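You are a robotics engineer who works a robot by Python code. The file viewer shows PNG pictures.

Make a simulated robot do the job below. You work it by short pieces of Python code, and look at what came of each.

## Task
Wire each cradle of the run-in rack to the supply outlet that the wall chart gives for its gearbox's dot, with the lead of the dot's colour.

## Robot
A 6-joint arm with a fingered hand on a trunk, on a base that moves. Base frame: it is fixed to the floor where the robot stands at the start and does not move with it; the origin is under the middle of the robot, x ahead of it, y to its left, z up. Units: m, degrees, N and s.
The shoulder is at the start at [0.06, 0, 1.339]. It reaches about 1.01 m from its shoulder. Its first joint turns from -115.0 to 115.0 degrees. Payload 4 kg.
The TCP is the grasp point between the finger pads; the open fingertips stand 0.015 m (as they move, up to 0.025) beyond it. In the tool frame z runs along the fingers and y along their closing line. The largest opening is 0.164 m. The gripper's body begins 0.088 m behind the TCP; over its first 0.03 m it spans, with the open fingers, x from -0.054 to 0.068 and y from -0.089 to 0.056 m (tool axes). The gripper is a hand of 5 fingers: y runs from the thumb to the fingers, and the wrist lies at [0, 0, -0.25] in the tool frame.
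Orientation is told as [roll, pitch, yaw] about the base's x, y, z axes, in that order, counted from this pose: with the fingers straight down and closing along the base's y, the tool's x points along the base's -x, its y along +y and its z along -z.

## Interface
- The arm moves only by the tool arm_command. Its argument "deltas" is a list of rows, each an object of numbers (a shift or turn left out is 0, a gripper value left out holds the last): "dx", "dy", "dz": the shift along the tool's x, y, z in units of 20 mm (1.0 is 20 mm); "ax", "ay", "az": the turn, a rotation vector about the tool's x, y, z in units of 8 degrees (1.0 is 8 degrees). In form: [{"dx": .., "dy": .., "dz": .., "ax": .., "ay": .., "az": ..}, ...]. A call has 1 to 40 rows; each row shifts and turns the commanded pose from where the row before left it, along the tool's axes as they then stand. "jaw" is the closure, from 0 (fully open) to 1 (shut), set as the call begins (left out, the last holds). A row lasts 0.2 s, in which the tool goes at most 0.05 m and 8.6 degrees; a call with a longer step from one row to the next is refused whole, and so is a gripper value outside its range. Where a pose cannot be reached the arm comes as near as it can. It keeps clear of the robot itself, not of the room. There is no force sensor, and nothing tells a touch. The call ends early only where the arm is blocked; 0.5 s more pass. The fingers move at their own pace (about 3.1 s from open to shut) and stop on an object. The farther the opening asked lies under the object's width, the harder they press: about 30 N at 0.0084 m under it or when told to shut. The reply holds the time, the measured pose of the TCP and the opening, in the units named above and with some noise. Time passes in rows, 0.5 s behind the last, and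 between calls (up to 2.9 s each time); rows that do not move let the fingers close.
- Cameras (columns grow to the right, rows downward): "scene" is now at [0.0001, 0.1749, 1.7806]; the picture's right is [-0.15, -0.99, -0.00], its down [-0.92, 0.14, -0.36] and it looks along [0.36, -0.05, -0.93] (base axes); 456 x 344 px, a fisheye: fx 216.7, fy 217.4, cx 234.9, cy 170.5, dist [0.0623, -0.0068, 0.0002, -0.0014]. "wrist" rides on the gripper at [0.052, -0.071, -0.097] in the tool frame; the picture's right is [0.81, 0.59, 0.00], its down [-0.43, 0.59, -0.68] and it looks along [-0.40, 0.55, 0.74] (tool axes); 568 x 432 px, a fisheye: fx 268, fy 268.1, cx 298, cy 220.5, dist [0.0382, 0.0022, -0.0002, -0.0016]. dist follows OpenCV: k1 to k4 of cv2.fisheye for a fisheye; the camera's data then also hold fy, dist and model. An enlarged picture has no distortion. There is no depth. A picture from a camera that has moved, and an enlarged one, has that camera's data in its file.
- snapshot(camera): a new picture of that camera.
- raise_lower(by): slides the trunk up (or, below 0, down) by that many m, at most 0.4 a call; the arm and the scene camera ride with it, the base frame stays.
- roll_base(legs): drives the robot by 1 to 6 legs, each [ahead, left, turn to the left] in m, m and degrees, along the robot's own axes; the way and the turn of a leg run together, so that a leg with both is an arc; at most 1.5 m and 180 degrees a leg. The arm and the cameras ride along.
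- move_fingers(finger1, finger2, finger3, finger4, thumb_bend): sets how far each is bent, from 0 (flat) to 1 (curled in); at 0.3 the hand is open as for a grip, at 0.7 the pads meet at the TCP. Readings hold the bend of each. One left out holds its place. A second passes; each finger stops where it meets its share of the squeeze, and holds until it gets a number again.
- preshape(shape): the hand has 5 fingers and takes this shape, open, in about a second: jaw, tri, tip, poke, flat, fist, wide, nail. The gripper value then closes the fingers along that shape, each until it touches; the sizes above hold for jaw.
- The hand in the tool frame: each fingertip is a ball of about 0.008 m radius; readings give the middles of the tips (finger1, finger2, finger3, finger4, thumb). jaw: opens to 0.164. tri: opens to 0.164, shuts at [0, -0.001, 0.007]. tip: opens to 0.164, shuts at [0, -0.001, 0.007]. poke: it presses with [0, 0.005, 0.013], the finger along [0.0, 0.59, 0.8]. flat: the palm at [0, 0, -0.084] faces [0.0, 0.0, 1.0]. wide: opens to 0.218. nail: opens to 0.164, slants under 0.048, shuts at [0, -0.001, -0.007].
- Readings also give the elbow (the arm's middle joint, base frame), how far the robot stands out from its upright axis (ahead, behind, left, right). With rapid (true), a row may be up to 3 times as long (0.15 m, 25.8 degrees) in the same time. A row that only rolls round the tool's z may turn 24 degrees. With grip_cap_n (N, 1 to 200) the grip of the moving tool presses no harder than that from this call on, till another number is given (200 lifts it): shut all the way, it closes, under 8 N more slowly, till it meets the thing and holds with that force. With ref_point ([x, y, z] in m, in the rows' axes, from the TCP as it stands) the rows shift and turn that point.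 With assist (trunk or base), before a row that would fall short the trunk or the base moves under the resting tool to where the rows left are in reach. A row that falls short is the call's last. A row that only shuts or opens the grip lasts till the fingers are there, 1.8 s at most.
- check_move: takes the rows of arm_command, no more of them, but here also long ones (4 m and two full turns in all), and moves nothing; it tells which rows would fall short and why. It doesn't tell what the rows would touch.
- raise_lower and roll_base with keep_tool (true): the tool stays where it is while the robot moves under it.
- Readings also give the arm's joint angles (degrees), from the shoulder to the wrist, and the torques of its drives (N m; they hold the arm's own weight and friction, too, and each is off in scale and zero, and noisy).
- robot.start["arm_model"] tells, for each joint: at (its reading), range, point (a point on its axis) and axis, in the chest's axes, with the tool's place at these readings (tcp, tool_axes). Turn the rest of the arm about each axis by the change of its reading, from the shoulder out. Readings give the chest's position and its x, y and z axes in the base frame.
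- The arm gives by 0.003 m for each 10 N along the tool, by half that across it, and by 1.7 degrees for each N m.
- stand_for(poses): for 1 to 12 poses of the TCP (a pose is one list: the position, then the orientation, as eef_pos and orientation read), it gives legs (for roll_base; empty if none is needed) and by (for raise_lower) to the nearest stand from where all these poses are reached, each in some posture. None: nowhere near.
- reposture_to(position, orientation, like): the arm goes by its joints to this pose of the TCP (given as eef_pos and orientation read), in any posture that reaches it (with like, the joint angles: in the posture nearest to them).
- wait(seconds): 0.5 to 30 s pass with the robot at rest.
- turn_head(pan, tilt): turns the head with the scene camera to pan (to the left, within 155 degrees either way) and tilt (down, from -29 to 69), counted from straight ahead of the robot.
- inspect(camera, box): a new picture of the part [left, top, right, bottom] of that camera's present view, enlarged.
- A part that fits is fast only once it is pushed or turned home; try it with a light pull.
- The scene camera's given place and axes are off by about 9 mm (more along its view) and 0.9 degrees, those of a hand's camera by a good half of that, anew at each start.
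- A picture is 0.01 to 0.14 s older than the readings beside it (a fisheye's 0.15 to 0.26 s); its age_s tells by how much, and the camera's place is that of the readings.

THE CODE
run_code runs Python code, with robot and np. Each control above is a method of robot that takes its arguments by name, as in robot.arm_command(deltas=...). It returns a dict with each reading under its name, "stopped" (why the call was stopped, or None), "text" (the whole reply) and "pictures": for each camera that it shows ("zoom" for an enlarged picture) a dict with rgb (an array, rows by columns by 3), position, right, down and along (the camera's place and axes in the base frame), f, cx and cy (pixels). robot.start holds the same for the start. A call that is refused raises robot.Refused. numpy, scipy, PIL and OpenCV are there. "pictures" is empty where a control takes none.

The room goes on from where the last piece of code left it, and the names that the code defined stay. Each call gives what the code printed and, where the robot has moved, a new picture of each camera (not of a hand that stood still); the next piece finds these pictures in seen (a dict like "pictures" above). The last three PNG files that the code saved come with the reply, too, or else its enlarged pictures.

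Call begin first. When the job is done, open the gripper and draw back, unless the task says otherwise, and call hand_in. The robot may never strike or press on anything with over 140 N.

Request:
begin()

```text
The code runs in /workdir/runs/start0.
time_s: 0.0
eef_pos: [0.1842, -0.4324, 1.1221]
orientation: [0.1, 0.0, -0.1]
opening: 0.1643
shape: jaw
bend: [0.3, 0.3, 0.3, 0.3, 0.3]
fingertips: [[0.0851, -0.0279, 0.0078], [0.0533, 0.0734, 0.0061], [-0.0526, 0.0735, 0.0063], [-0.0845, -0.0274, 0.0064], [-0.0001, -0.0899, 0.0072]]
joint angles: [74.0, 20.2, 0.0, 119.8, 0.0, 40.1, -164.0]
joint torques: [1.08, -16.74, 0.36, -7.4, 0.0, -0.31, -0.06]
elbow: [0.103, -0.152, 1.6585]
trunk travel left (down, up): [-0.867, 0.123]
robot x, y, heading: [-0.0004, 0.0013, 0.1]
stands out: [0.308, 0.308, 0.308, 0.53]
chest position: [0.0004, -0.0004, 1.3384]
chest axes: [[1.0, 0.0, -0.0001], [0.0, 1.0, 0.0007], [0.0001, -0.0007, 1.0]]
head pan, tilt: [-8.8, 68.8]
at 0 s; pictures: scene, wrist
```

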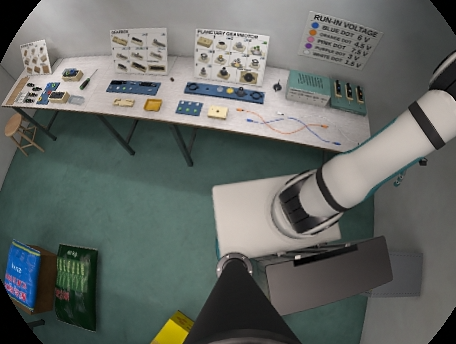

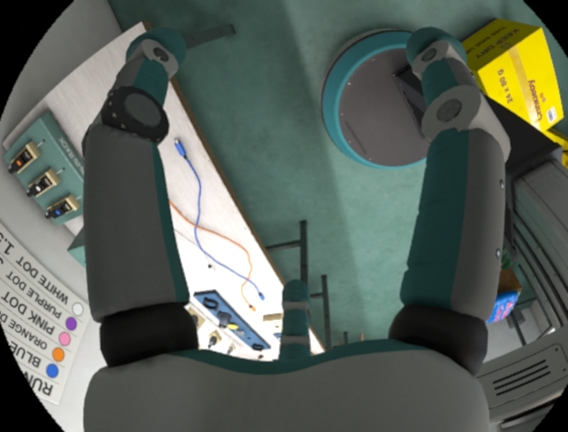

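```python
import numpy as np, json
from PIL import Image
print({k:v for k,v in robot.start.items() if k not in('pictures','text')})
def save(p,name,scale=1):
    im=Image.fromarray(np.asarray(p['rgb']).astype(np.uint8))
    if scale!=1: im=im.resize((int(im.width*scale),int(im.height*scale)),Image.LANCZOS)
    im.save(name)
r=robot.inspect(camera='scene',box=[290,0,390,75]); save(r['pictures']['zoom'],'a.png')
print(r['text']); print({k:v for k,v in r['pictures']['zoom'].items() if k!='rgb'}, r['pictures']['zoom']['rgb'].shape)
r=robot.inspect(camera='scene',box=[280,60,380,135]); save(r['pictures']['zoom'],'b.png')
r=robot.inspect(camera='scene',box=[225,70,365,175]); save(r['pictures']['zoom'],'c.png')
```

```text
{'stopped': None, 'time_s': 0.0, 'eef_pos': [0.1842, -0.4324, 1.1221], 'orientation': [0.1, 0.0, -0.1], 'opening': 0.1643, 'shape': 'jaw', 'bend': [0.3, 0.3, 0.3, 0.3, 0.3], 'fingertips': [[0.0851, -0.0279, 0.0078], [0.0533, 0.0734, 0.0061], [-0.0526, 0.0735, 0.0063], [-0.0845, -0.0274, 0.0064], [-0.0001, -0.0899, 0.0072]], 'joint angles': [74.0, 20.2, 0.0, 119.8, 0.0, 40.1, -164.0], 'joint torques': [1.08, -16.74, 0.36, -7.4, 0.0, -0.31, -0.06], 'elbow': [0.103, -0.152, 1.6585], 'trunk travel left (down, up)': [-0.867, 0.123], 'robot x, y, heading': [-0.0004, 0.0013, 0.1], 'stands out': [0.308, 0.308, 0.308, 0.53], 'chest position': [0.0004, -0.0004, 1.3384], 'chest axes': [[1.0, 0.0, -0.0001], [0.0, 1.0, 0.0007], [0.0001, -0.0007, 1.0]], 'head pan, tilt': [-8.8, 68.8], 'arm_model': {'at': [73.98, 20.15, 0.0, 119.76, -0.01, 40.1, -163.98], 'range': [[-112.0, 112.0], [-18.0, 155.0], [0.0, 0.0], [2.0, 147.0], [-164.0, 164.0], [-81.0, 81.0], [-172.0, 172.0]], 'point': [[0.0599, 0.0009, -0.0997], [0.0598, 0.0009, 0.0003], [0.0699, -0.034, 0.0997], [0.1034, -0.1508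, 0.3182], [0.1347, -0.2596, 0.2444], [0.1835, -0.4299, 0.0342], [0.1835, -0.4299, -0.0358]], 'axis': [[0.0001, -0.0007, -1.0], [0.9612, 0.2759, -0.0001], [0.0, 0.0, 0.0], [0.9612, 0.2759, -0.0001], [0.1778, -0.6195, -0.7646], [0.9611, 0.276, -0.0002], [0.0, -0.0007, -1.0]], 'slides': [False, False, False, False, False, False, False], 'tcp': [0.1835, -0.43, -0.2158], 'tool_axes': [[-1.0, 0.0, 0.0], [0.0, 1.0, -0.0007], [0.0, -0.0007, -1.0]]}}
2.66 times; it has an f, cx and cy of its own
{'position': array([1.0000e-04, 1.7490e-01, 1.7806e+00]), 'right': array([-1.524e-01, -9.883e-01, -7.000e-04]), 'down': array([-0.9212,  0.1423, -0.3622]), 'along': array([ 0.358 , -0.0546, -0.9321]), 'f': 576.4, 'cx': -158.0, 'cy': 700.4, 'age_s': 0.223} (456, 456, 3)
at 0 s; pictures: a.png, b.png, c.png
```

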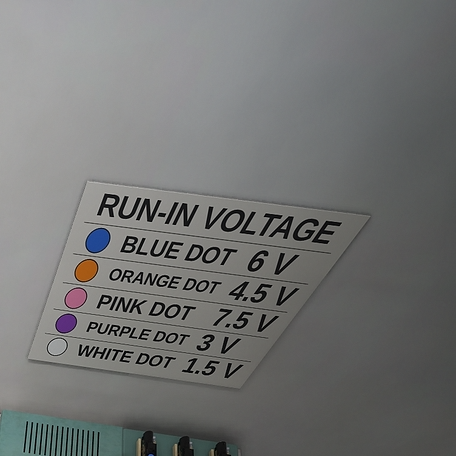

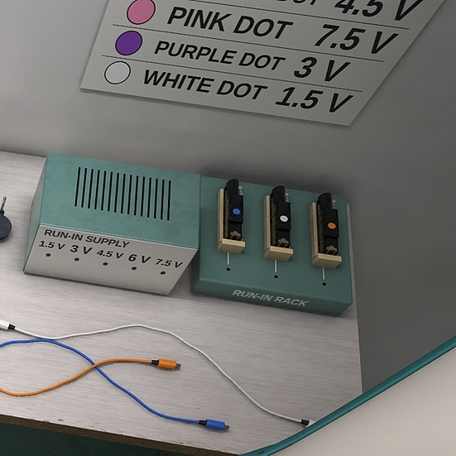

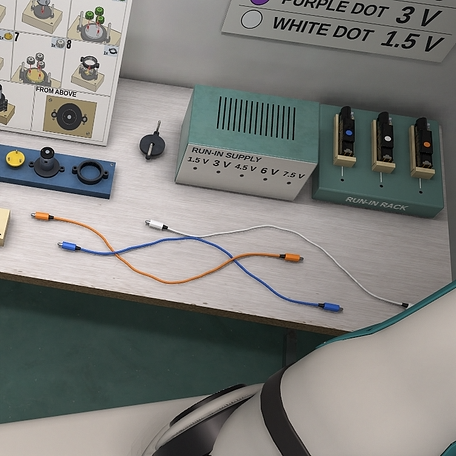

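```python
import cv2
def zoom(cam,box,name,scale=2):
    r=robot.inspect(camera=cam,box=[int(b) for b in box]); p=r['pictures']['zoom']; save(p,name,scale); return p
z1=zoom('scene',[283,80,333,115],'a.png')
z2=zoom('scene',[328,75,372,119],'b.png')
z3=zoom('scene',[232,95,277,135],'c.png')
print({k:v for k,v in robot.start['pictures']['scene'].items() if k!='rgb'})
print({k:v for k,v in robot.start['pictures']['wrist'].items() if k!='rgb'})
```

```text
{'position': array([1.0000e-04, 1.7490e-01, 1.7806e+00]), 'right': array([-1.524e-01, -9.883e-01, -7.000e-04]), 'down': array([-0.9212,  0.1423, -0.3622]), 'along': array([ 0.358 , -0.0546, -0.9321]), 'f': 216.7, 'cx': 234.9, 'cy': 170.5, 'fy': 217.4, 'dist': array([ 0.0623, -0.0068,  0.0002, -0.0014]), 'model': 'fisheye', 'age_s': 0.223}
{'position': array([ 0.1327, -0.503 ,  1.2191]), 'right': array([-0.8093,  0.5874,  0.    ]), 'down': array([0.4323, 0.5956, 0.6772]), 'along': array([ 0.3977,  0.548 , -0.7359]), 'f': 268.0, 'cx': 298.0, 'cy': 220.5, 'fy': 268.1, 'dist': array([ 0.0382,  0.0022, -0.0002, -0.0016]), 'model': 'fisheye', 'age_s': 0.185}
at 0 s; pictures: a.png, b.png, c.png
```

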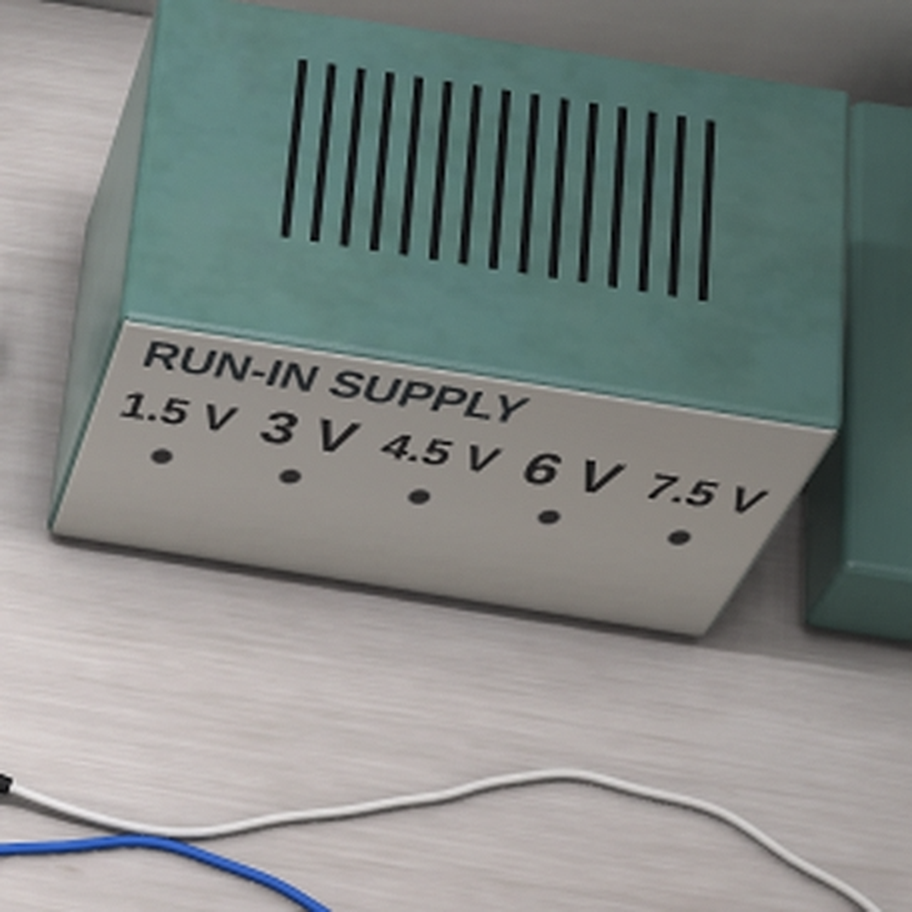

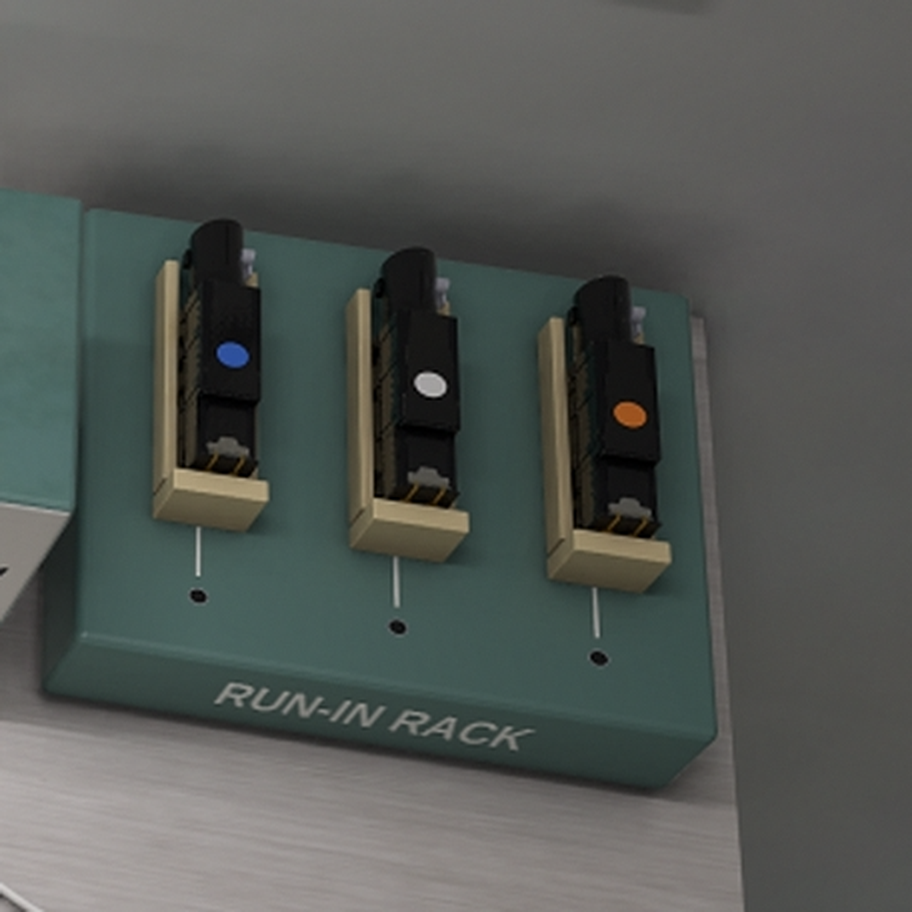

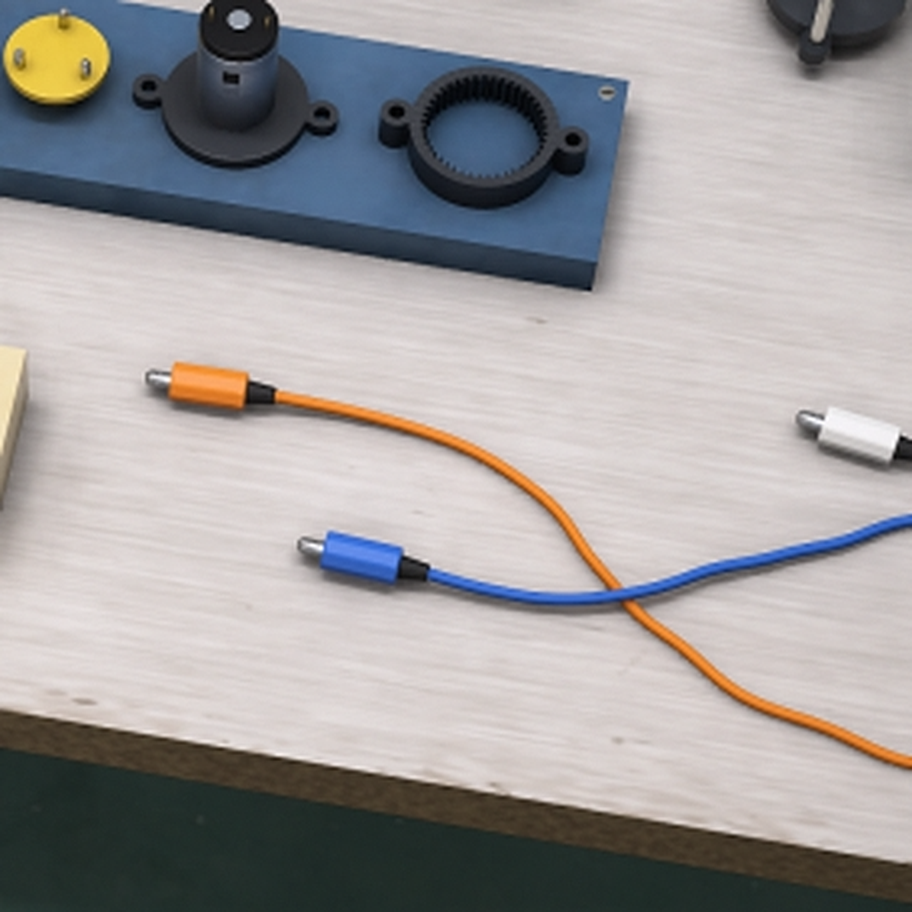

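```python
from scipy.spatial.transform import Rotation as Rot
def ray(p,u,v):
    fy=p.get('fy',p['f'])
    x=(u-p['cx'])/p['f']; y=(v-p['cy'])/fy
    if p.get('model')=='fisheye':
        rd=np.hypot(x,y); th=rd; k=p['dist']
        for _ in range(20):
            f=th*(1+k[0]*th**2+k[1]*th**4+k[2]*th**6+k[3]*th**8)-rd
            df=1+3*k[0]*th**2+5*k[1]*th**4+7*k[2]*th**6+9*k[3]*th**8
            th-=f/df
        s=np.sin(th)/max(rd,1e-9); d=np.array([x*s,y*s,np.cos(th)])
    else:
        d=np.array([x,y,1.]); d/=np.linalg.norm(d)
    D=d[0]*np.array(p['right'])+d[1]*np.array(p['down'])+d[2]*np.array(p['along'])
    return np.array(p['position'],float),D/np.linalg.norm(D)
def proj(p,X):
    d=np.array(X,float)-p['position']; c=np.array([d@p['right'],d@p['down'],d@p['along']])
    fy=p.get('fy',p['f'])
    if p.get('model')=='fisheye':
        r=np.hypot(c[0],c[1]); th=np.arctan2(r,c[2]); k=p['dist']
        rd=th*(1+k[0]*th**2+k[1]*th**4+k[2]*th**6+k[3]*th**8)
        return np.array([p['cx']+p['f']*rd*c[0]/r,p['cy']+fy*rd*c[1]/r])
    return np.array([p['cx']+p['f']*c[0]/c[2],p['cy']+fy*c[1]/c[2]])
def tri(rays):
    A=np.zeros((3,3));b=np.zeros(3)
    for o,d in rays:
        M=np.eye(3)-np.outer(d,d);A+=M;b+=M@o
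    X=np.linalg.solve(A,b)
    return X,[float(np.linalg.norm(np.cross(X-o,d))) for o,d in rays]
def onz(p,u,v,z):
    o,d=ray(p,u,v); return o+d*(z-o[2])/d[2]
np.set_printoptions(precision=4,suppress=True,linewidth=160)
S=robot.start['pictures']['scene'];W=robot.start['pictures']['wrist']
for a,b in [((337,142.5),(180,148)),((249.5,120),(262,295)),((241,109),(251,306)),((358,92),(21,162))]:
    print(tri([ray(S,*a),ray(W,*b)]))
w=zoom('wrist',[150,120,290,330],'a.png')
w2=zoom('wrist',[0,100,100,230],'b.png')
```

```text
(array([ 0.4482, -0.4627,  0.7881]), [0.01035156330749182, 0.010351563307491873])
(array([ 0.6434, -0.0017,  0.7963]), [0.0118164030110108, 0.011816403011010864])
(array([0.7237, 0.0321, 0.7952]), [0.012648378546960916, 0.01264837854696081])
(array([ 0.7851, -0.7516,  0.8141]), [0.00501162897461968, 0.005011628974619678])
at 0 s; pictures: a.png, b.png
```

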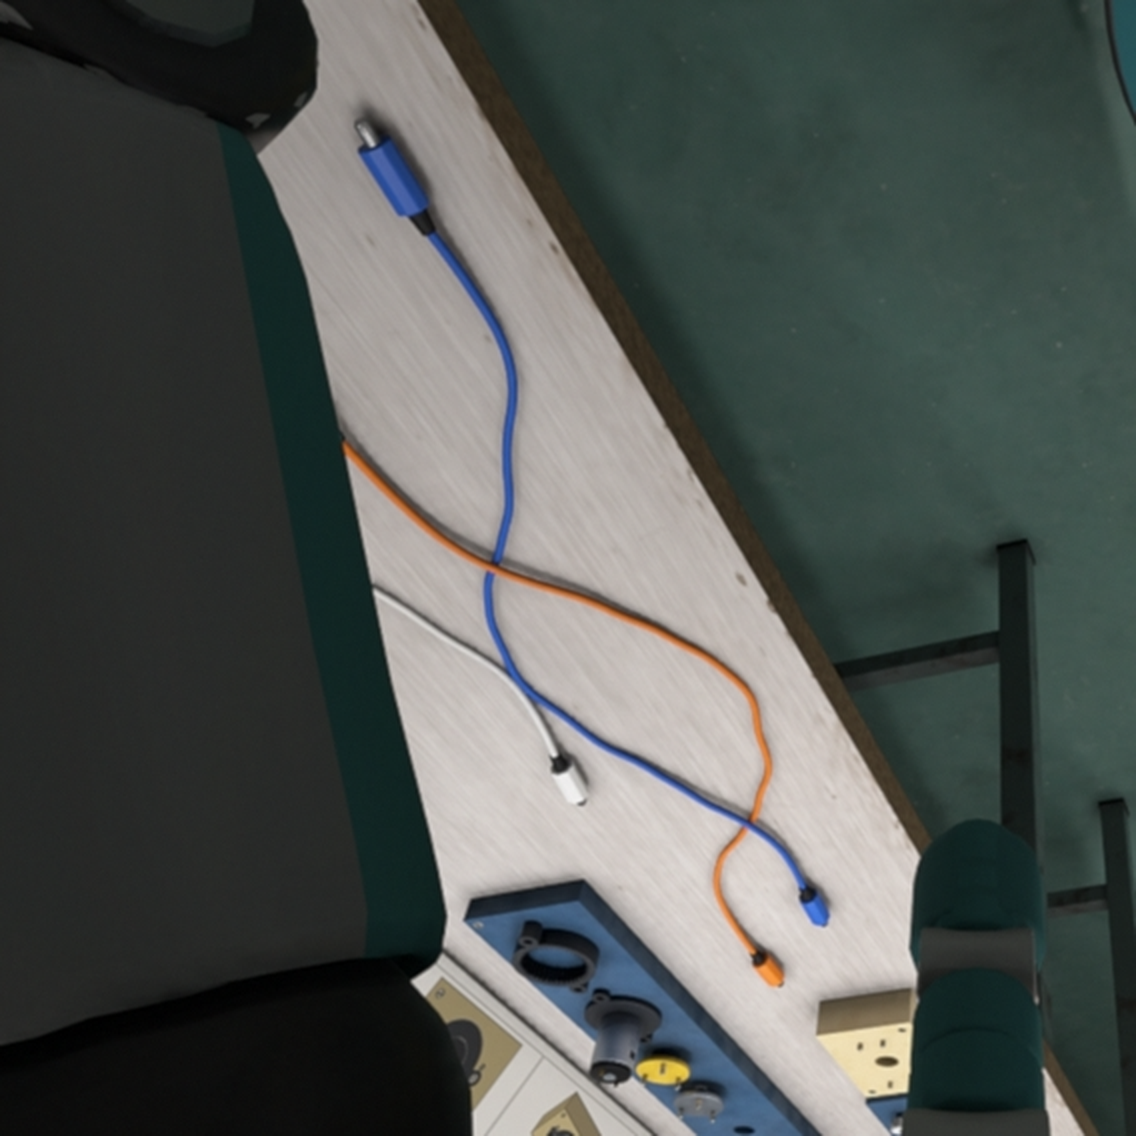

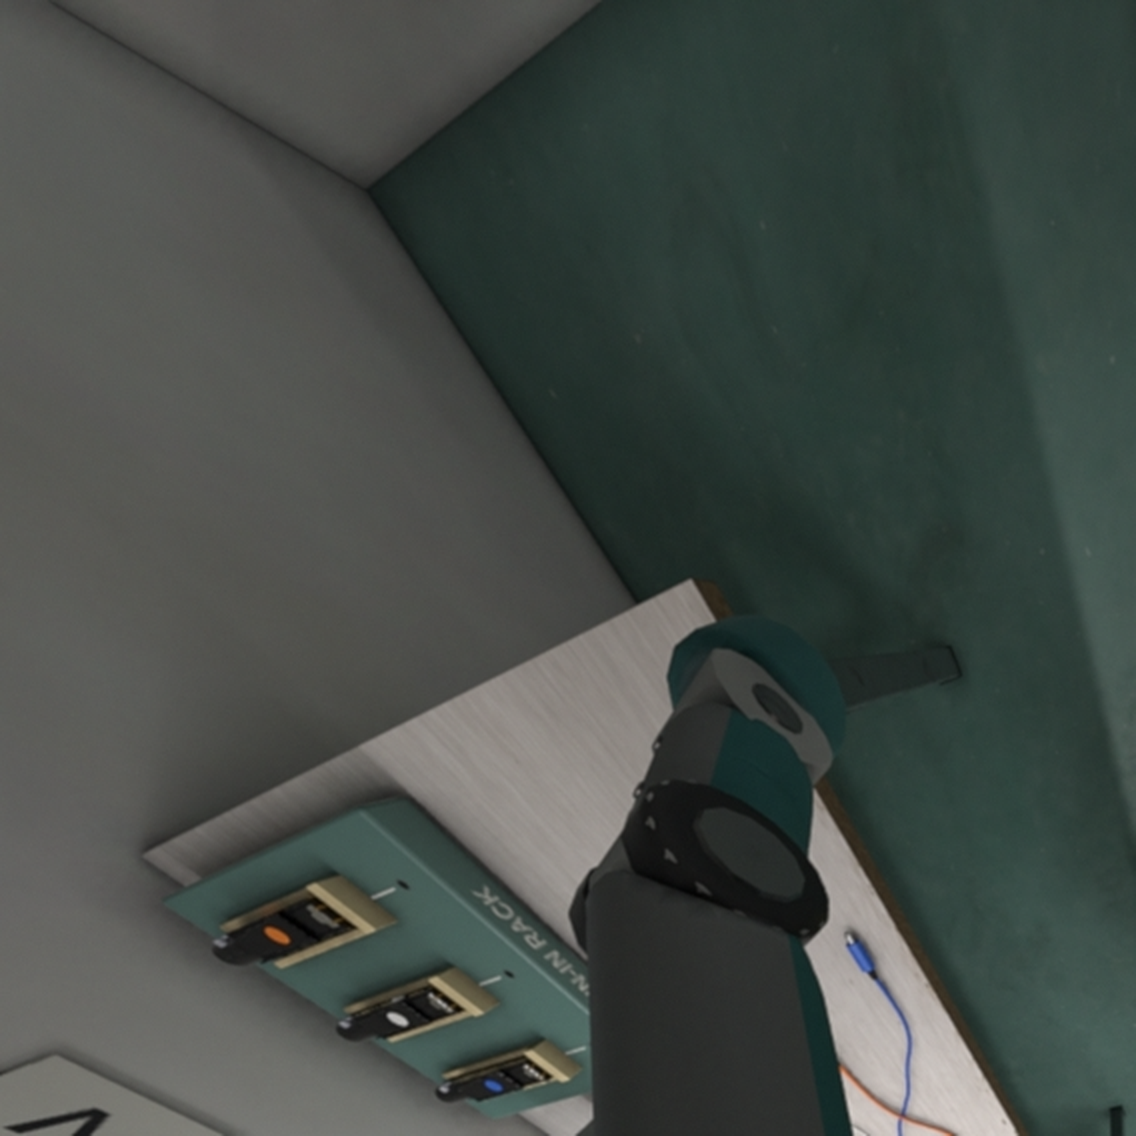

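```python
from PIL import ImageDraw
def projN(p,X):
    d=X-np.array(p['position']); c=np.stack([d@p['right'],d@p['down'],d@p['along']],-1)
    fy=p.get('fy',p['f'])
    if p.get('model')=='fisheye':
        r=np.hypot(c[...,0],c[...,1])+1e-12; th=np.arctan2(r,c[...,2]); k=p['dist']
        rd=th*(1+k[0]*th**2+k[1]*th**4+k[2]*th**6+k[3]*th**8)
        return np.stack([p['cx']+p['f']*rd*c[...,0]/r,p['cy']+fy*rd*c[...,1]/r],-1)
    return np.stack([p['cx']+p['f']*c[...,0]/c[...,2],p['cy']+fy*c[...,1]/c[...,2]],-1)
def topdown(p,z,xr,yr,res,name,grid=0.1):
    xs=np.arange(xr[1],xr[0],-res); ys=np.arange(yr[1],yr[0],-res)
    X=np.stack(list(np.meshgrid(xs,ys,indexing='ij'))+[np.full((len(xs),len(ys)),z)],-1)
    uv=projN(p,X).astype(np.float32)
    im=Image.fromarray(cv2.remap(np.asarray(p['rgb']).astype(np.uint8),uv[...,0],uv[...,1],cv2.INTER_CUBIC))
    d=ImageDraw.Draw(im)
    for x in np.arange(np.ceil(xr[0]/grid)*grid,xr[1],grid):
        r=(xr[1]-x)/res; d.line([(0,r),(12,r)],fill=(255,0,0)); d.text((14,r-5),'%.2f'%x,fill=(255,0,0))
        for y in np.arange(np.ceil(yr[0]/grid)*grid,yr[1],grid):
            c=(yr[1]-y)/res; d.line([(c-3,r),(c+3,r)],fill=(255,0,0)); d.line([(c,r-3),(c,r+3)],fill=(255,0,0))
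    for y in np.arange(np.ceil(yr[0]/grid)*grid,yr[1],grid):
        c=(yr[1]-y)/res; d.text((c-10,2),'%.2f'%y,fill=(255,0,0))
    im.save(name)
topdown(S,0.785,(0.1,1.1),(-1.0,0.4),0.0014,'a.png')
r=robot.turn_head(pan=-70,tilt=50); print(r['text'])
p=robot.snapshot(camera='scene')['pictures']['scene']; save(p,'b.png',2)
r=robot.turn_head(pan=-150,tilt=50)
p=robot.snapshot(camera='scene')['pictures']['scene']; save(p,'c.png',2)
r=robot.turn_head(pan=-30,tilt=50)
```

```text
time_s: 1.7
eef_pos: [0.1844, -0.4323, 1.1224]
orientation: [0.2, 0.0, -0.1]
opening: 0.1643
shape: jaw
bend: [0.3, 0.3, 0.3, 0.3, 0.3]
fingertips: [[0.0851, -0.0279, 0.0078], [0.0533, 0.0734, 0.0061], [-0.0526, 0.0735, 0.0063], [-0.0845, -0.0274, 0.0064], [-0.0001, -0.0899, 0.0072]]
joint angles: [73.9, 20.1, 0.0, 119.7, 0.0, 40.2, -163.9]
joint torques: [1.33, -16.9, 0.37, -7.48, 0.04, -0.33, -0.04]
elbow: [0.103, -0.152, 1.6585]
trunk travel left (down, up): [-0.867, 0.123]
robot x, y, heading: [-0.0004, 0.0013, 0.1]
stands out: [0.308, 0.308, 0.308, 0.53]
chest position: [0.0003, -0.0005, 1.3384]
chest axes: [[1.0, 0.0, -0.0001], [0.0, 1.0, 0.0007], [0.0001, -0.0007, 1.0]]
head pan, tilt: [-70.0, 50.0]
at 6 s; pictures: scene, wrist, a.png, b.png, c.png
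```

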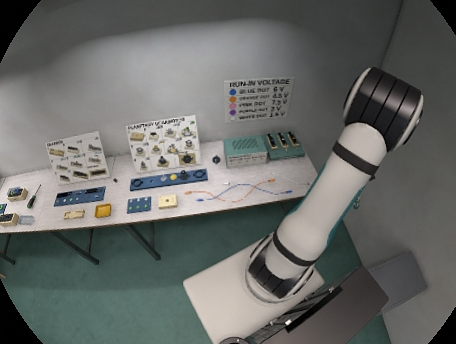

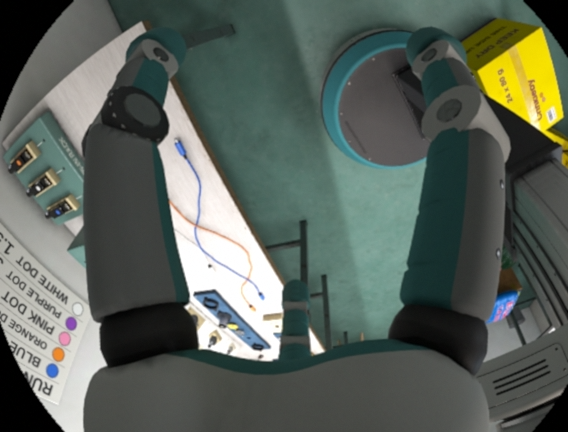

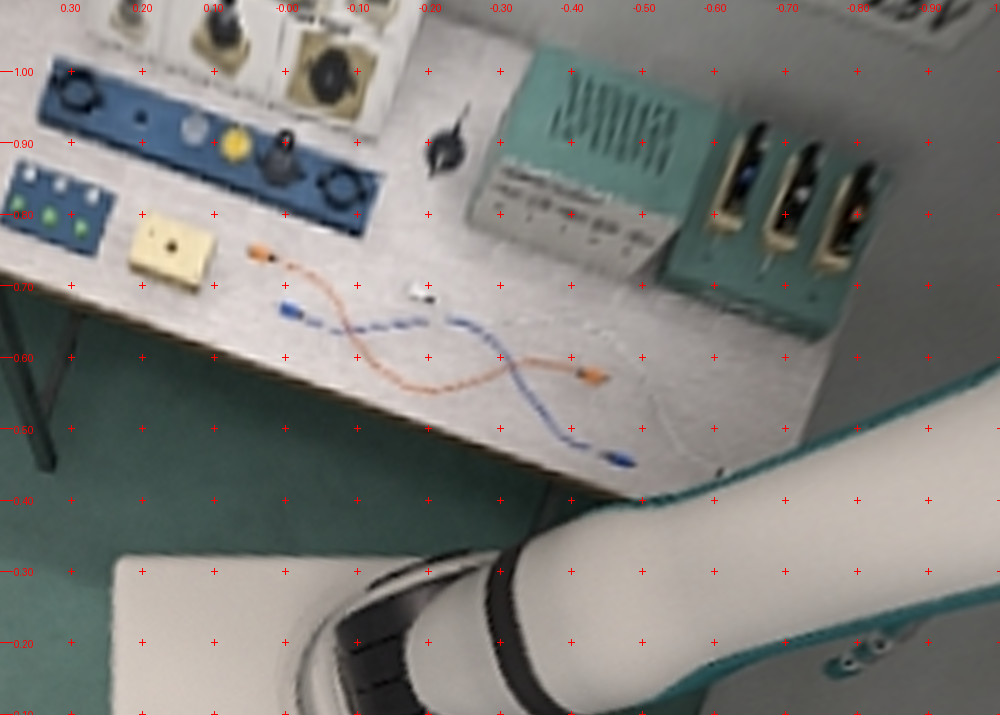

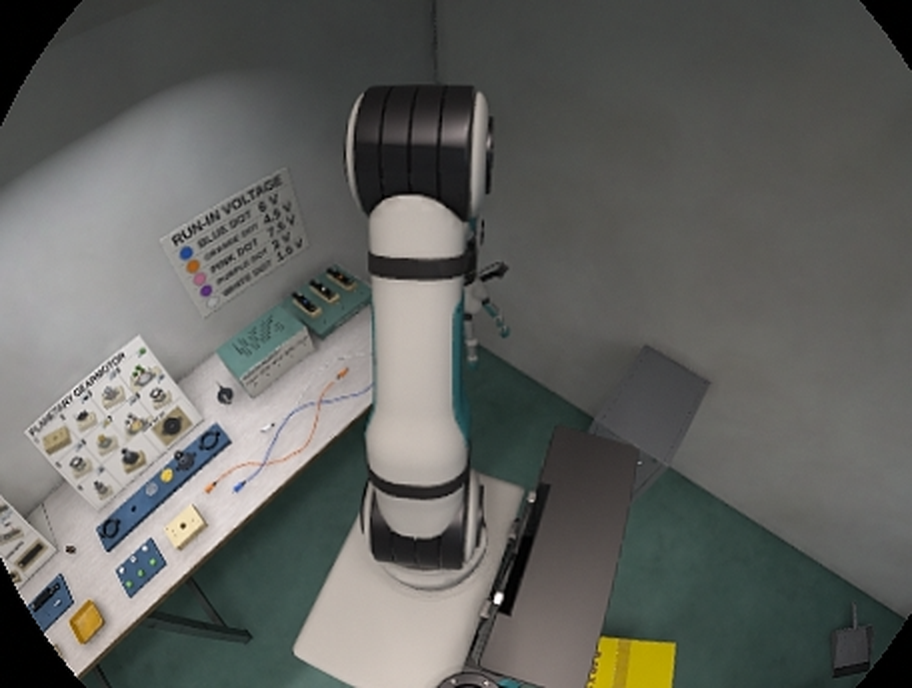

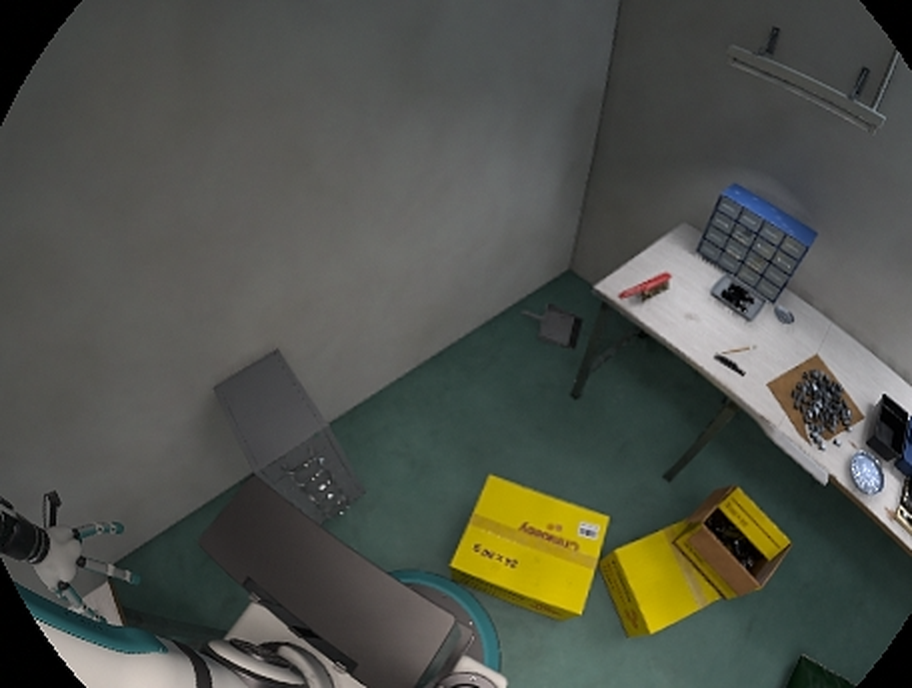

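```python
import time
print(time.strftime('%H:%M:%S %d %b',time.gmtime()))
def show(r,keys=('opening','bend','fingertips')):
    print({k:r.get(k) for k in keys}, r['stopped'])
for sh in ['tri','tip','nail']:
    r=robot.preshape(shape=sh); print(sh); show(r)
    for j in [0.7,0.8,0.9,1.0]:
        r=robot.arm_command(deltas=[{'dx':0}]*6,jaw=j) if False else robot.arm_command(deltas=[{'dx':0,'jaw':j}]*8)
        print(j,end=' '); show(r)
        if j==0.9: save(robot.snapshot(camera='wrist')['pictures']['wrist'],sh+'.png',1.5)
```

```text
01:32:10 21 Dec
tri
{'opening': 0.1643, 'bend': [0.0, 0.3, 0.3, 0.0, 0.24], 'fingertips': [[0.112, -0.0363, -0.0098], [0.0533, 0.0734, 0.0061], [-0.0526, 0.0735, 0.0063], [-0.1123, -0.0356, -0.0097], [-0.0001, -0.0899, 0.0072]]} None
Traceback (most recent call last):
  File "code5", line 9, in <module>
    r=robot.arm_command(deltas=[{'dx':0}]*6,jaw=j) if False else robot.arm_command(deltas=[{'dx':0,'jaw':j}]*8)
                                                                 ~~~~~~~~~~~~~~~~~^^^^^^^^^^^^^^^^^^^^^^^^^^^^^
Refused: a row must be an object with the names that the interface gives
at 7 s; pictures: scene, wrist
```

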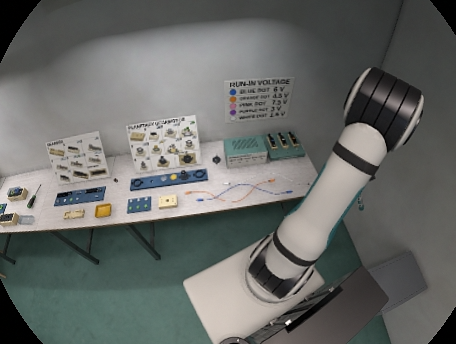

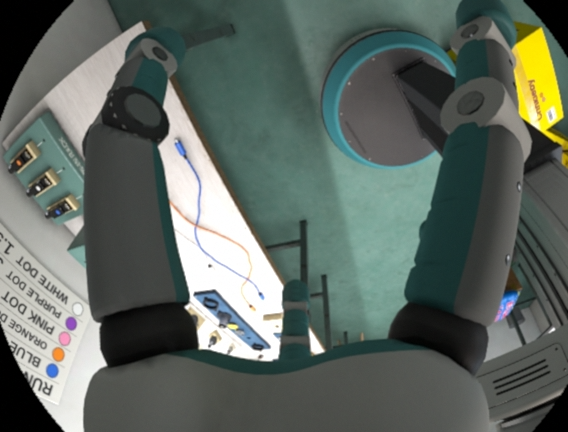

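```python
for sh in ['tri','tip','nail']:
    r=robot.preshape(shape=sh); print(sh); show(r)
    for j in [0.7,0.8,0.9,1.0]:
        r=robot.arm_command(deltas=[{'dx':0}]*8,jaw=j)
        print(j,end=' '); show(r)
        if j==0.9: save(robot.snapshot(camera='wrist')['pictures']['wrist'],sh+'.png',1.5)
```

```text
tri
{'opening': 0.1636, 'bend': [0.0, 0.3, 0.3, 0.0, 0.3], 'fingertips': [[0.1123, -0.0372, -0.0109], [0.0533, 0.0734, 0.0061], [-0.0526, 0.0735, 0.0063], [-0.1125, -0.0368, -0.0106], [-0.0001, -0.0899, 0.0072]]} None
0.7 {'opening': 0.0485, 'bend': [0.08, 0.58, 0.58, 0.08, 0.58], 'fingertips': [[0.1084, -0.0353, -0.0071], [0.0191, 0.0268, 0.0071], [-0.0193, 0.0268, 0.0072], [-0.1089, -0.0346, -0.007], [0.0005, -0.033, 0.0071]]} None
0.8 {'opening': 0.0328, 'bend': [0.08, 0.62, 0.62, 0.08, 0.62], 'fingertips': [[0.1084, -0.0353, -0.0071], [0.014, 0.0195, 0.0059], [-0.0147, 0.0199, 0.0058], [-0.1089, -0.0346, -0.007], [0.0001, -0.0244, 0.0067]]} None
0.9 {'opening': 0.0172, 'bend': [0.0, 0.66, 0.66, 0.0, 0.66], 'fingertips': [[0.1131, -0.0371, -0.0112], [0.0104, 0.013, 0.0066], [-0.0097, 0.0124, 0.0064], [-0.1132, -0.0366, -0.0113], [-0.0002, -0.0164, 0.0062]]} None
1.0 {'opening': 0.0, 'bend': [0.21, 0.69, 0.69, 0.21, 0.7], 'fingertips': [[0.0965, -0.0312, 0.0016], [0.0067, 0.0055, 0.0085], [-0.0051, 0.0044, 0.0079], [-0.0964, -0.0308, 0.0023], [-0.0002, -0.0022, 0.0036]]} None
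tip
{'opening': 0.1565, 'bend': [0.0, 0.32, 0.32, 0.0, 0.32], 'fingertips': [[0.1122, -0.0368, -0.0104], [0.0505, 0.0685, 0.0089], [-0.0503, 0.0688, 0.0091], [-0.1116, -0.0367, -0.0102], [0.0005, -0.0847, 0.0088]]} None
0.7 {'opening': 0.0491, 'bend': [0.0, 0.58, 0.58, 0.0, 0.58], 'fingertips': [[0.1112, -0.0363, -0.0088], [0.0189, 0.026, 0.0072], [-0.0187, 0.0248, 0.0069], [-0.1111, -0.0359, -0.0087], [0.0, -0.0328, 0.007]]} None
0.8 {'opening': 0.0323, 'bend': [0.0, 0.62, 0.62, 0.0, 0.62], 'fingertips': [[0.1115, -0.0363, -0.0105], [0.0137, 0.0203, 0.0068], [-0.0144, 0.0208, 0.0066], [-0.1102, -0.0366, -0.0077], [-0.0001, -0.0228, 0.0067]]} None
0.9 {'opening': 0.017, 'bend': [0.0, 0.66, 0.66, 0.0, 0.66], 'fingertips': [[0.1131, -0.0375, -0.0109], [0.0086, 0.0123, 0.0068], [-0.0095, 0.0136, 0.0053], [-0.1113, -0.0359, -0.0084], [-0.0003, -0.0162, 0.0073]]} None
1.0 {'opening': 0.0001, 'bend': [0.25, 0.69, 0.69, 0.27, 0.7], 'fingertips': [[0.0917, -0.0299, 0.0037], [0.0058, 0.006, 0.0084], [-0.0059, 0.0061, 0.0085], [-0.0908, -0.0278, 0.0051], [0.0004, -0.0013, 0.0039]]} None
nail
{'opening': 0.1532, 'bend': [0.0, 0.34, 0.34, 0.0, 0.33], 'fingertips': [[0.1117, -0.0358, -0.0107], [0.0482, 0.065, 0.01], [-0.048, 0.0661, 0.0107], [-0.1134, -0.0366, -0.011], [0.0, -0.0836, 0.0089]]} None
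0.7 {'opening': 0.0503, 'bend': [0.0, 0.62, 0.62, 0.07, 0.51], 'fingertips': [[0.1118, -0.0366, -0.011], [0.019, 0.0276, -0.0059], [-0.0186, 0.0273, -0.0061], [-0.109, -0.0353, -0.0078], [0.0003, -0.0333, -0.0067]]} None
0.8 {'opening': 0.0333, 'bend': [0.04, 0.68, 0.68, 0.08, 0.56], 'fingertips': [[0.1097, -0.0352, -0.0078], [0.0144, 0.0193, -0.0073], [-0.016, 0.019, -0.0071], [-0.109, -0.0353, -0.0078], [-0.0006, -0.0245, -0.0076]]} None
0.9 {'opening': 0.0164, 'bend': [0.0, 0.72, 0.72, 0.08, 0.6], 'fingertips': [[0.1127, -0.0357, -0.0106], [0.0087, 0.0132, -0.0074], [-0.0087, 0.0132, -0.0068], [-0.109, -0.0353, -0.0078], [0.0, -0.0159, -0.0078]]} None
1.0 {'opening': 0.0, 'bend': [0.26, 0.75, 0.75, 0.2, 0.89], 'fingertips': [[0.0906, -0.029, 0.0052], [0.0053, 0.0046, -0.0071], [-0.0059, 0.0036, -0.0064], [-0.0961, -0.0304, 0.0031], [-0.0004, -0.005, -0.0083]]} None
at 46 s; pictures: scene, wrist, tri.png, tip.png, nail.png
```

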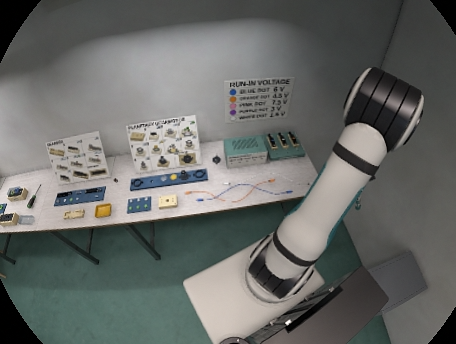

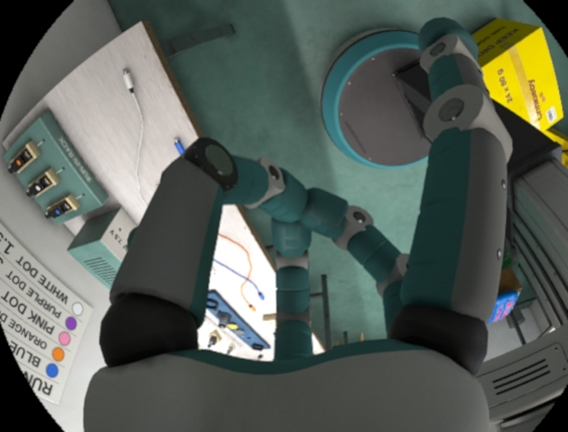

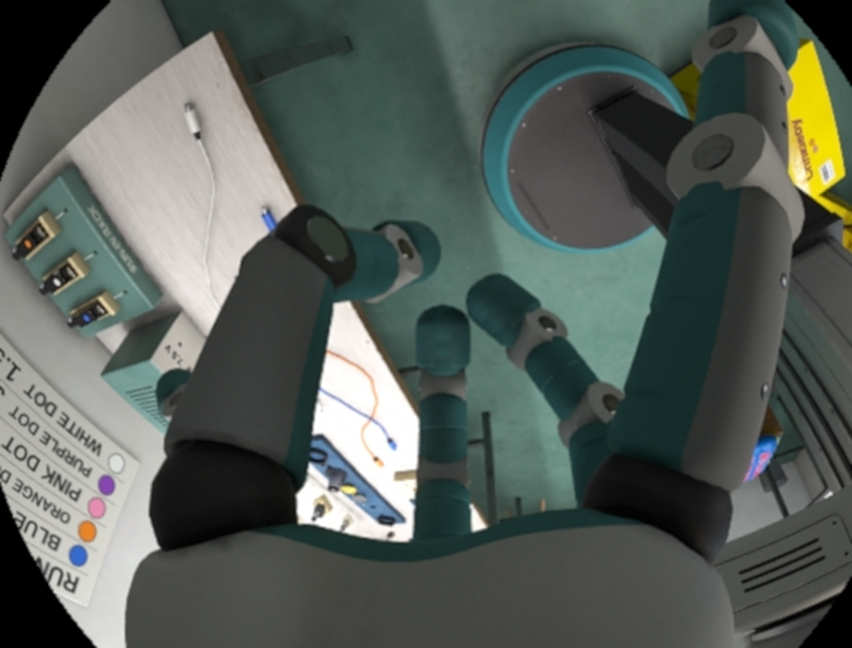

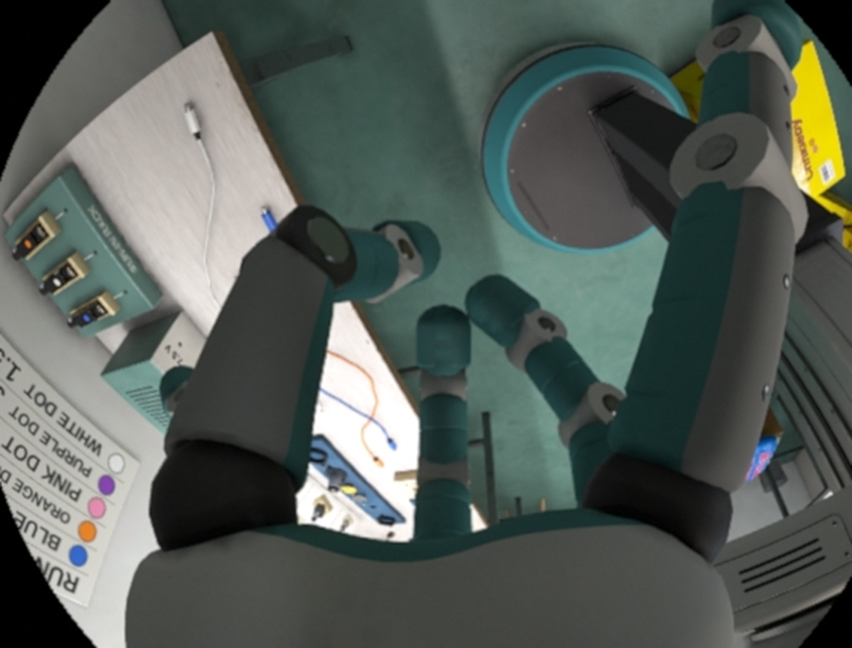

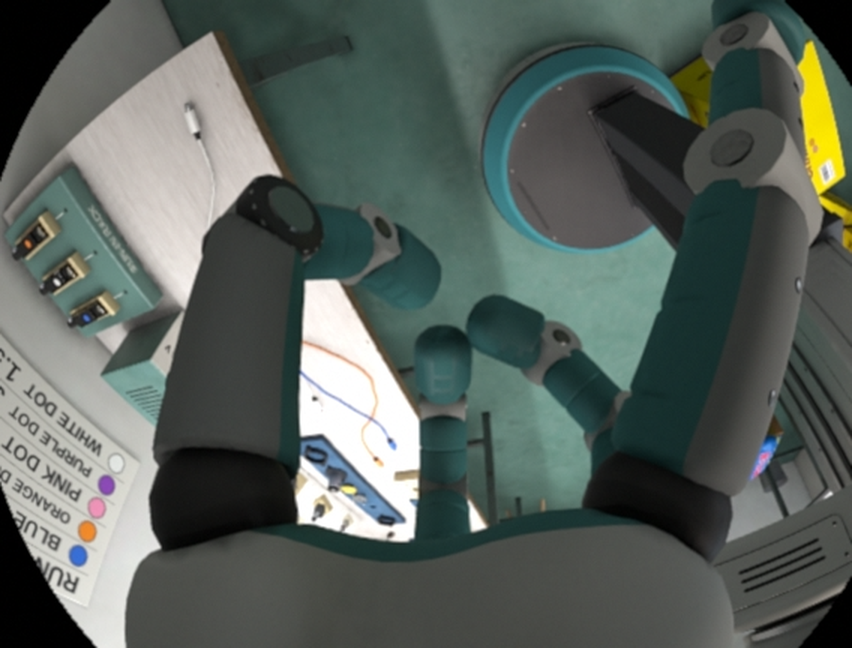

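```python
r=robot.preshape(shape='jaw'); r=robot.wait(seconds=2); show(r)
for b in [0,0.1,0.2,0.3,0.4,0.5,0.6,0.65,0.7,0.75,0.8,0.85,0.9,1.0]:
    r=robot.move_fingers(finger2=b); r=robot.wait(seconds=0.5)
    t=np.array(r['fingertips'][1]); print(b,r['bend'],t,np.hypot(t[0],t[1]).round(4))
r=robot.move_fingers(finger2=0.3)
r=robot.move_fingers(finger1=1,finger4=1); r=robot.wait(seconds=2); show(r)
save(robot.snapshot(camera='wrist')['pictures']['wrist'],'a.png',1.5)
r=robot.move_fingers(finger2=0.66,finger3=0.66,thumb_bend=0.66); r=robot.wait(seconds=2); show(r)
save(robot.snapshot(camera='wrist')['pictures']['wrist'],'b.png',1.5)
```

```text
{'opening': 0.1626, 'bend': [0.3, 0.3, 0.3, 0.3, 0.29], 'fingertips': [[0.0861, -0.0277, 0.0076], [0.0521, 0.0731, 0.0073], [-0.0523, 0.0722, 0.0062], [-0.0854, -0.0276, 0.0053], [0.0, -0.0902, 0.0062]]} None
0 [0.3, 0.0, 0.3, 0.3, 0.28] [ 0.0691  0.0949 -0.0103] 0.1174
0.1 [0.3, 0.11, 0.3, 0.3, 0.19] [ 0.0664  0.092  -0.0076] 0.1135
0.2 [0.3, 0.2, 0.3, 0.3, 0.2] [0.061  0.0828 0.0001] 0.1028
0.3 [0.3, 0.3, 0.3, 0.3, 0.29] [0.0533 0.0735 0.0066] 0.0908
0.4 [0.3, 0.4, 0.3, 0.3, 0.31] [0.0413 0.056  0.0074] 0.0696
0.5 [0.3, 0.5, 0.3, 0.3, 0.32] [0.0288 0.04   0.0072] 0.0493
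0.6 [0.3, 0.6, 0.3, 0.3, 0.32] [0.0172 0.0232 0.0073] 0.0289
0.65 [0.3, 0.65, 0.3, 0.3, 0.32] [0.0113 0.0153 0.0071] 0.019
0.7 [0.3, 0.7, 0.3, 0.3, 0.32] [0.0048 0.0057 0.0059] 0.0075
0.75 [0.3, 0.75, 0.3, 0.3, 0.32] [-0.0002 -0.0008 -0.0002] 0.0008
0.8 [0.3, 0.8, 0.3, 0.3, 0.32] [-0.0051 -0.006  -0.0078] 0.0079
0.85 [0.3, 0.85, 0.3, 0.3, 0.33] [-0.0081 -0.0117 -0.0174] 0.0142
0.9 [0.3, 0.9, 0.3, 0.3, 0.33] [-0.0101 -0.0145 -0.0275] 0.0177
1.0 [0.3, 1.0, 0.3, 0.3, 0.33] [-0.0126 -0.0172 -0.0477] 0.0213
{'opening': 0.0781, 'bend': [0.76, 0.3, 0.3, 0.77, 0.33], 'fingertips': [[0.0055, 0.002, -0.008], [0.0533, 0.0718, 0.0055], [-0.0523, 0.0722, 0.0062], [-0.0048, 0.001, -0.0085], [0.0, -0.0902, 0.0062]]} None
{'opening': 0.0119, 'bend': [0.78, 0.66, 0.66, 0.78, 0.66], 'fingertips': [[0.006, 0.0018, -0.0121], [0.0105, 0.0126, 0.0074], [-0.0105, 0.0131, 0.007], [-0.0043, 0.0013, -0.013], [-0.0003, -0.0168, 0.007]]} None
at 76 s; pictures: scene, wrist, a.png, b.png
```

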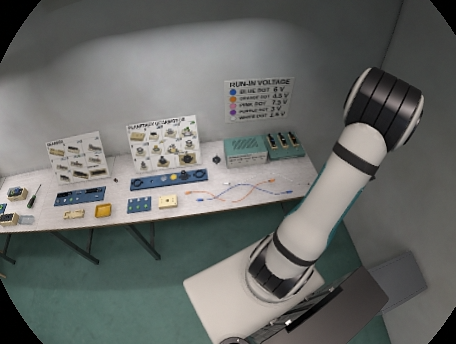

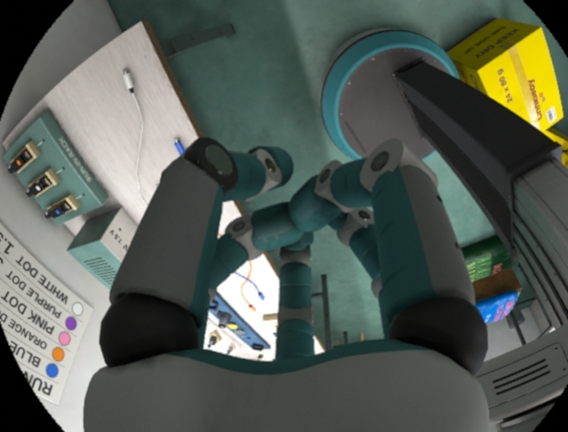

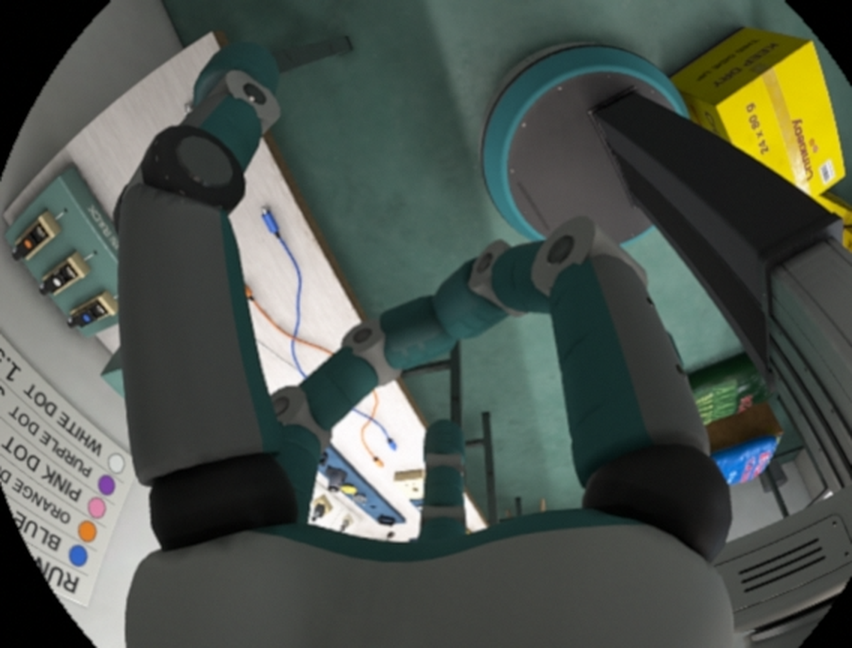

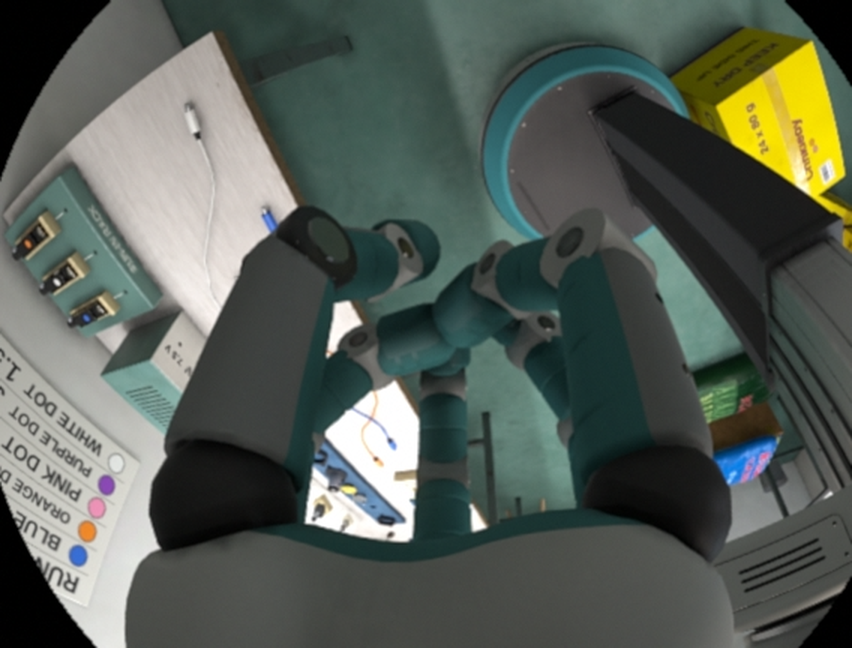

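```python
r=robot.preshape(shape='jaw'); r=robot.wait(seconds=2); show(r)
TH=np.radians(-19.6)
U=np.array([np.cos(TH),np.sin(TH),0]);V=np.array([-np.sin(TH),np.cos(TH),0]);Z=np.array([0,0,1.])
def uvz(X): X=np.array(X); return np.array([X@U,X@V,X[2]])
def xyz(u,v,z): return u*U+v*V+z*Z
print('corner',uvz(onz(w2,185,94,0)),'wall pt',uvz(onz(w2,300,0,0)),'back wall',uvz(onz(w2,318,300,0)),'foot',uvz(onz(w2,479,330,0)))
print('foot2',uvz(onz(w,508,271,0)),uvz(onz(w,556,401,0)))
r=robot.turn_head(pan=-110,tilt=65)
p=robot.snapshot(camera='scene')['pictures']['scene']; save(p,'a.png',2)
topdown(p,0.0,(-1.2,1.2),(-1.6,0.8),0.003,'b.png',grid=0.2)
r=robot.turn_head(pan=-20,tilt=55)
```

```text
{'opening': 0.164, 'bend': [0.3, 0.3, 0.3, 0.3, 0.3], 'fingertips': [[0.0862, -0.0282, 0.0066], [0.053, 0.0729, 0.0073], [-0.0541, 0.0725, 0.0066], [-0.0848, -0.0268, 0.007], [0.0004, -0.0902, 0.0071]]} None
corner [ 1.0414 -1.063   0.    ] wall pt [ 0.6765 -1.0649  0.    ] back wall [ 1.0437 -0.6901  0.    ] foot [ 0.5581 -0.4675  0.    ]
foot2 [0.5755 0.6596 0.    ] [0.5796 1.2633 0.    ]
at 83 s; pictures: scene, wrist, a.png, b.png
```

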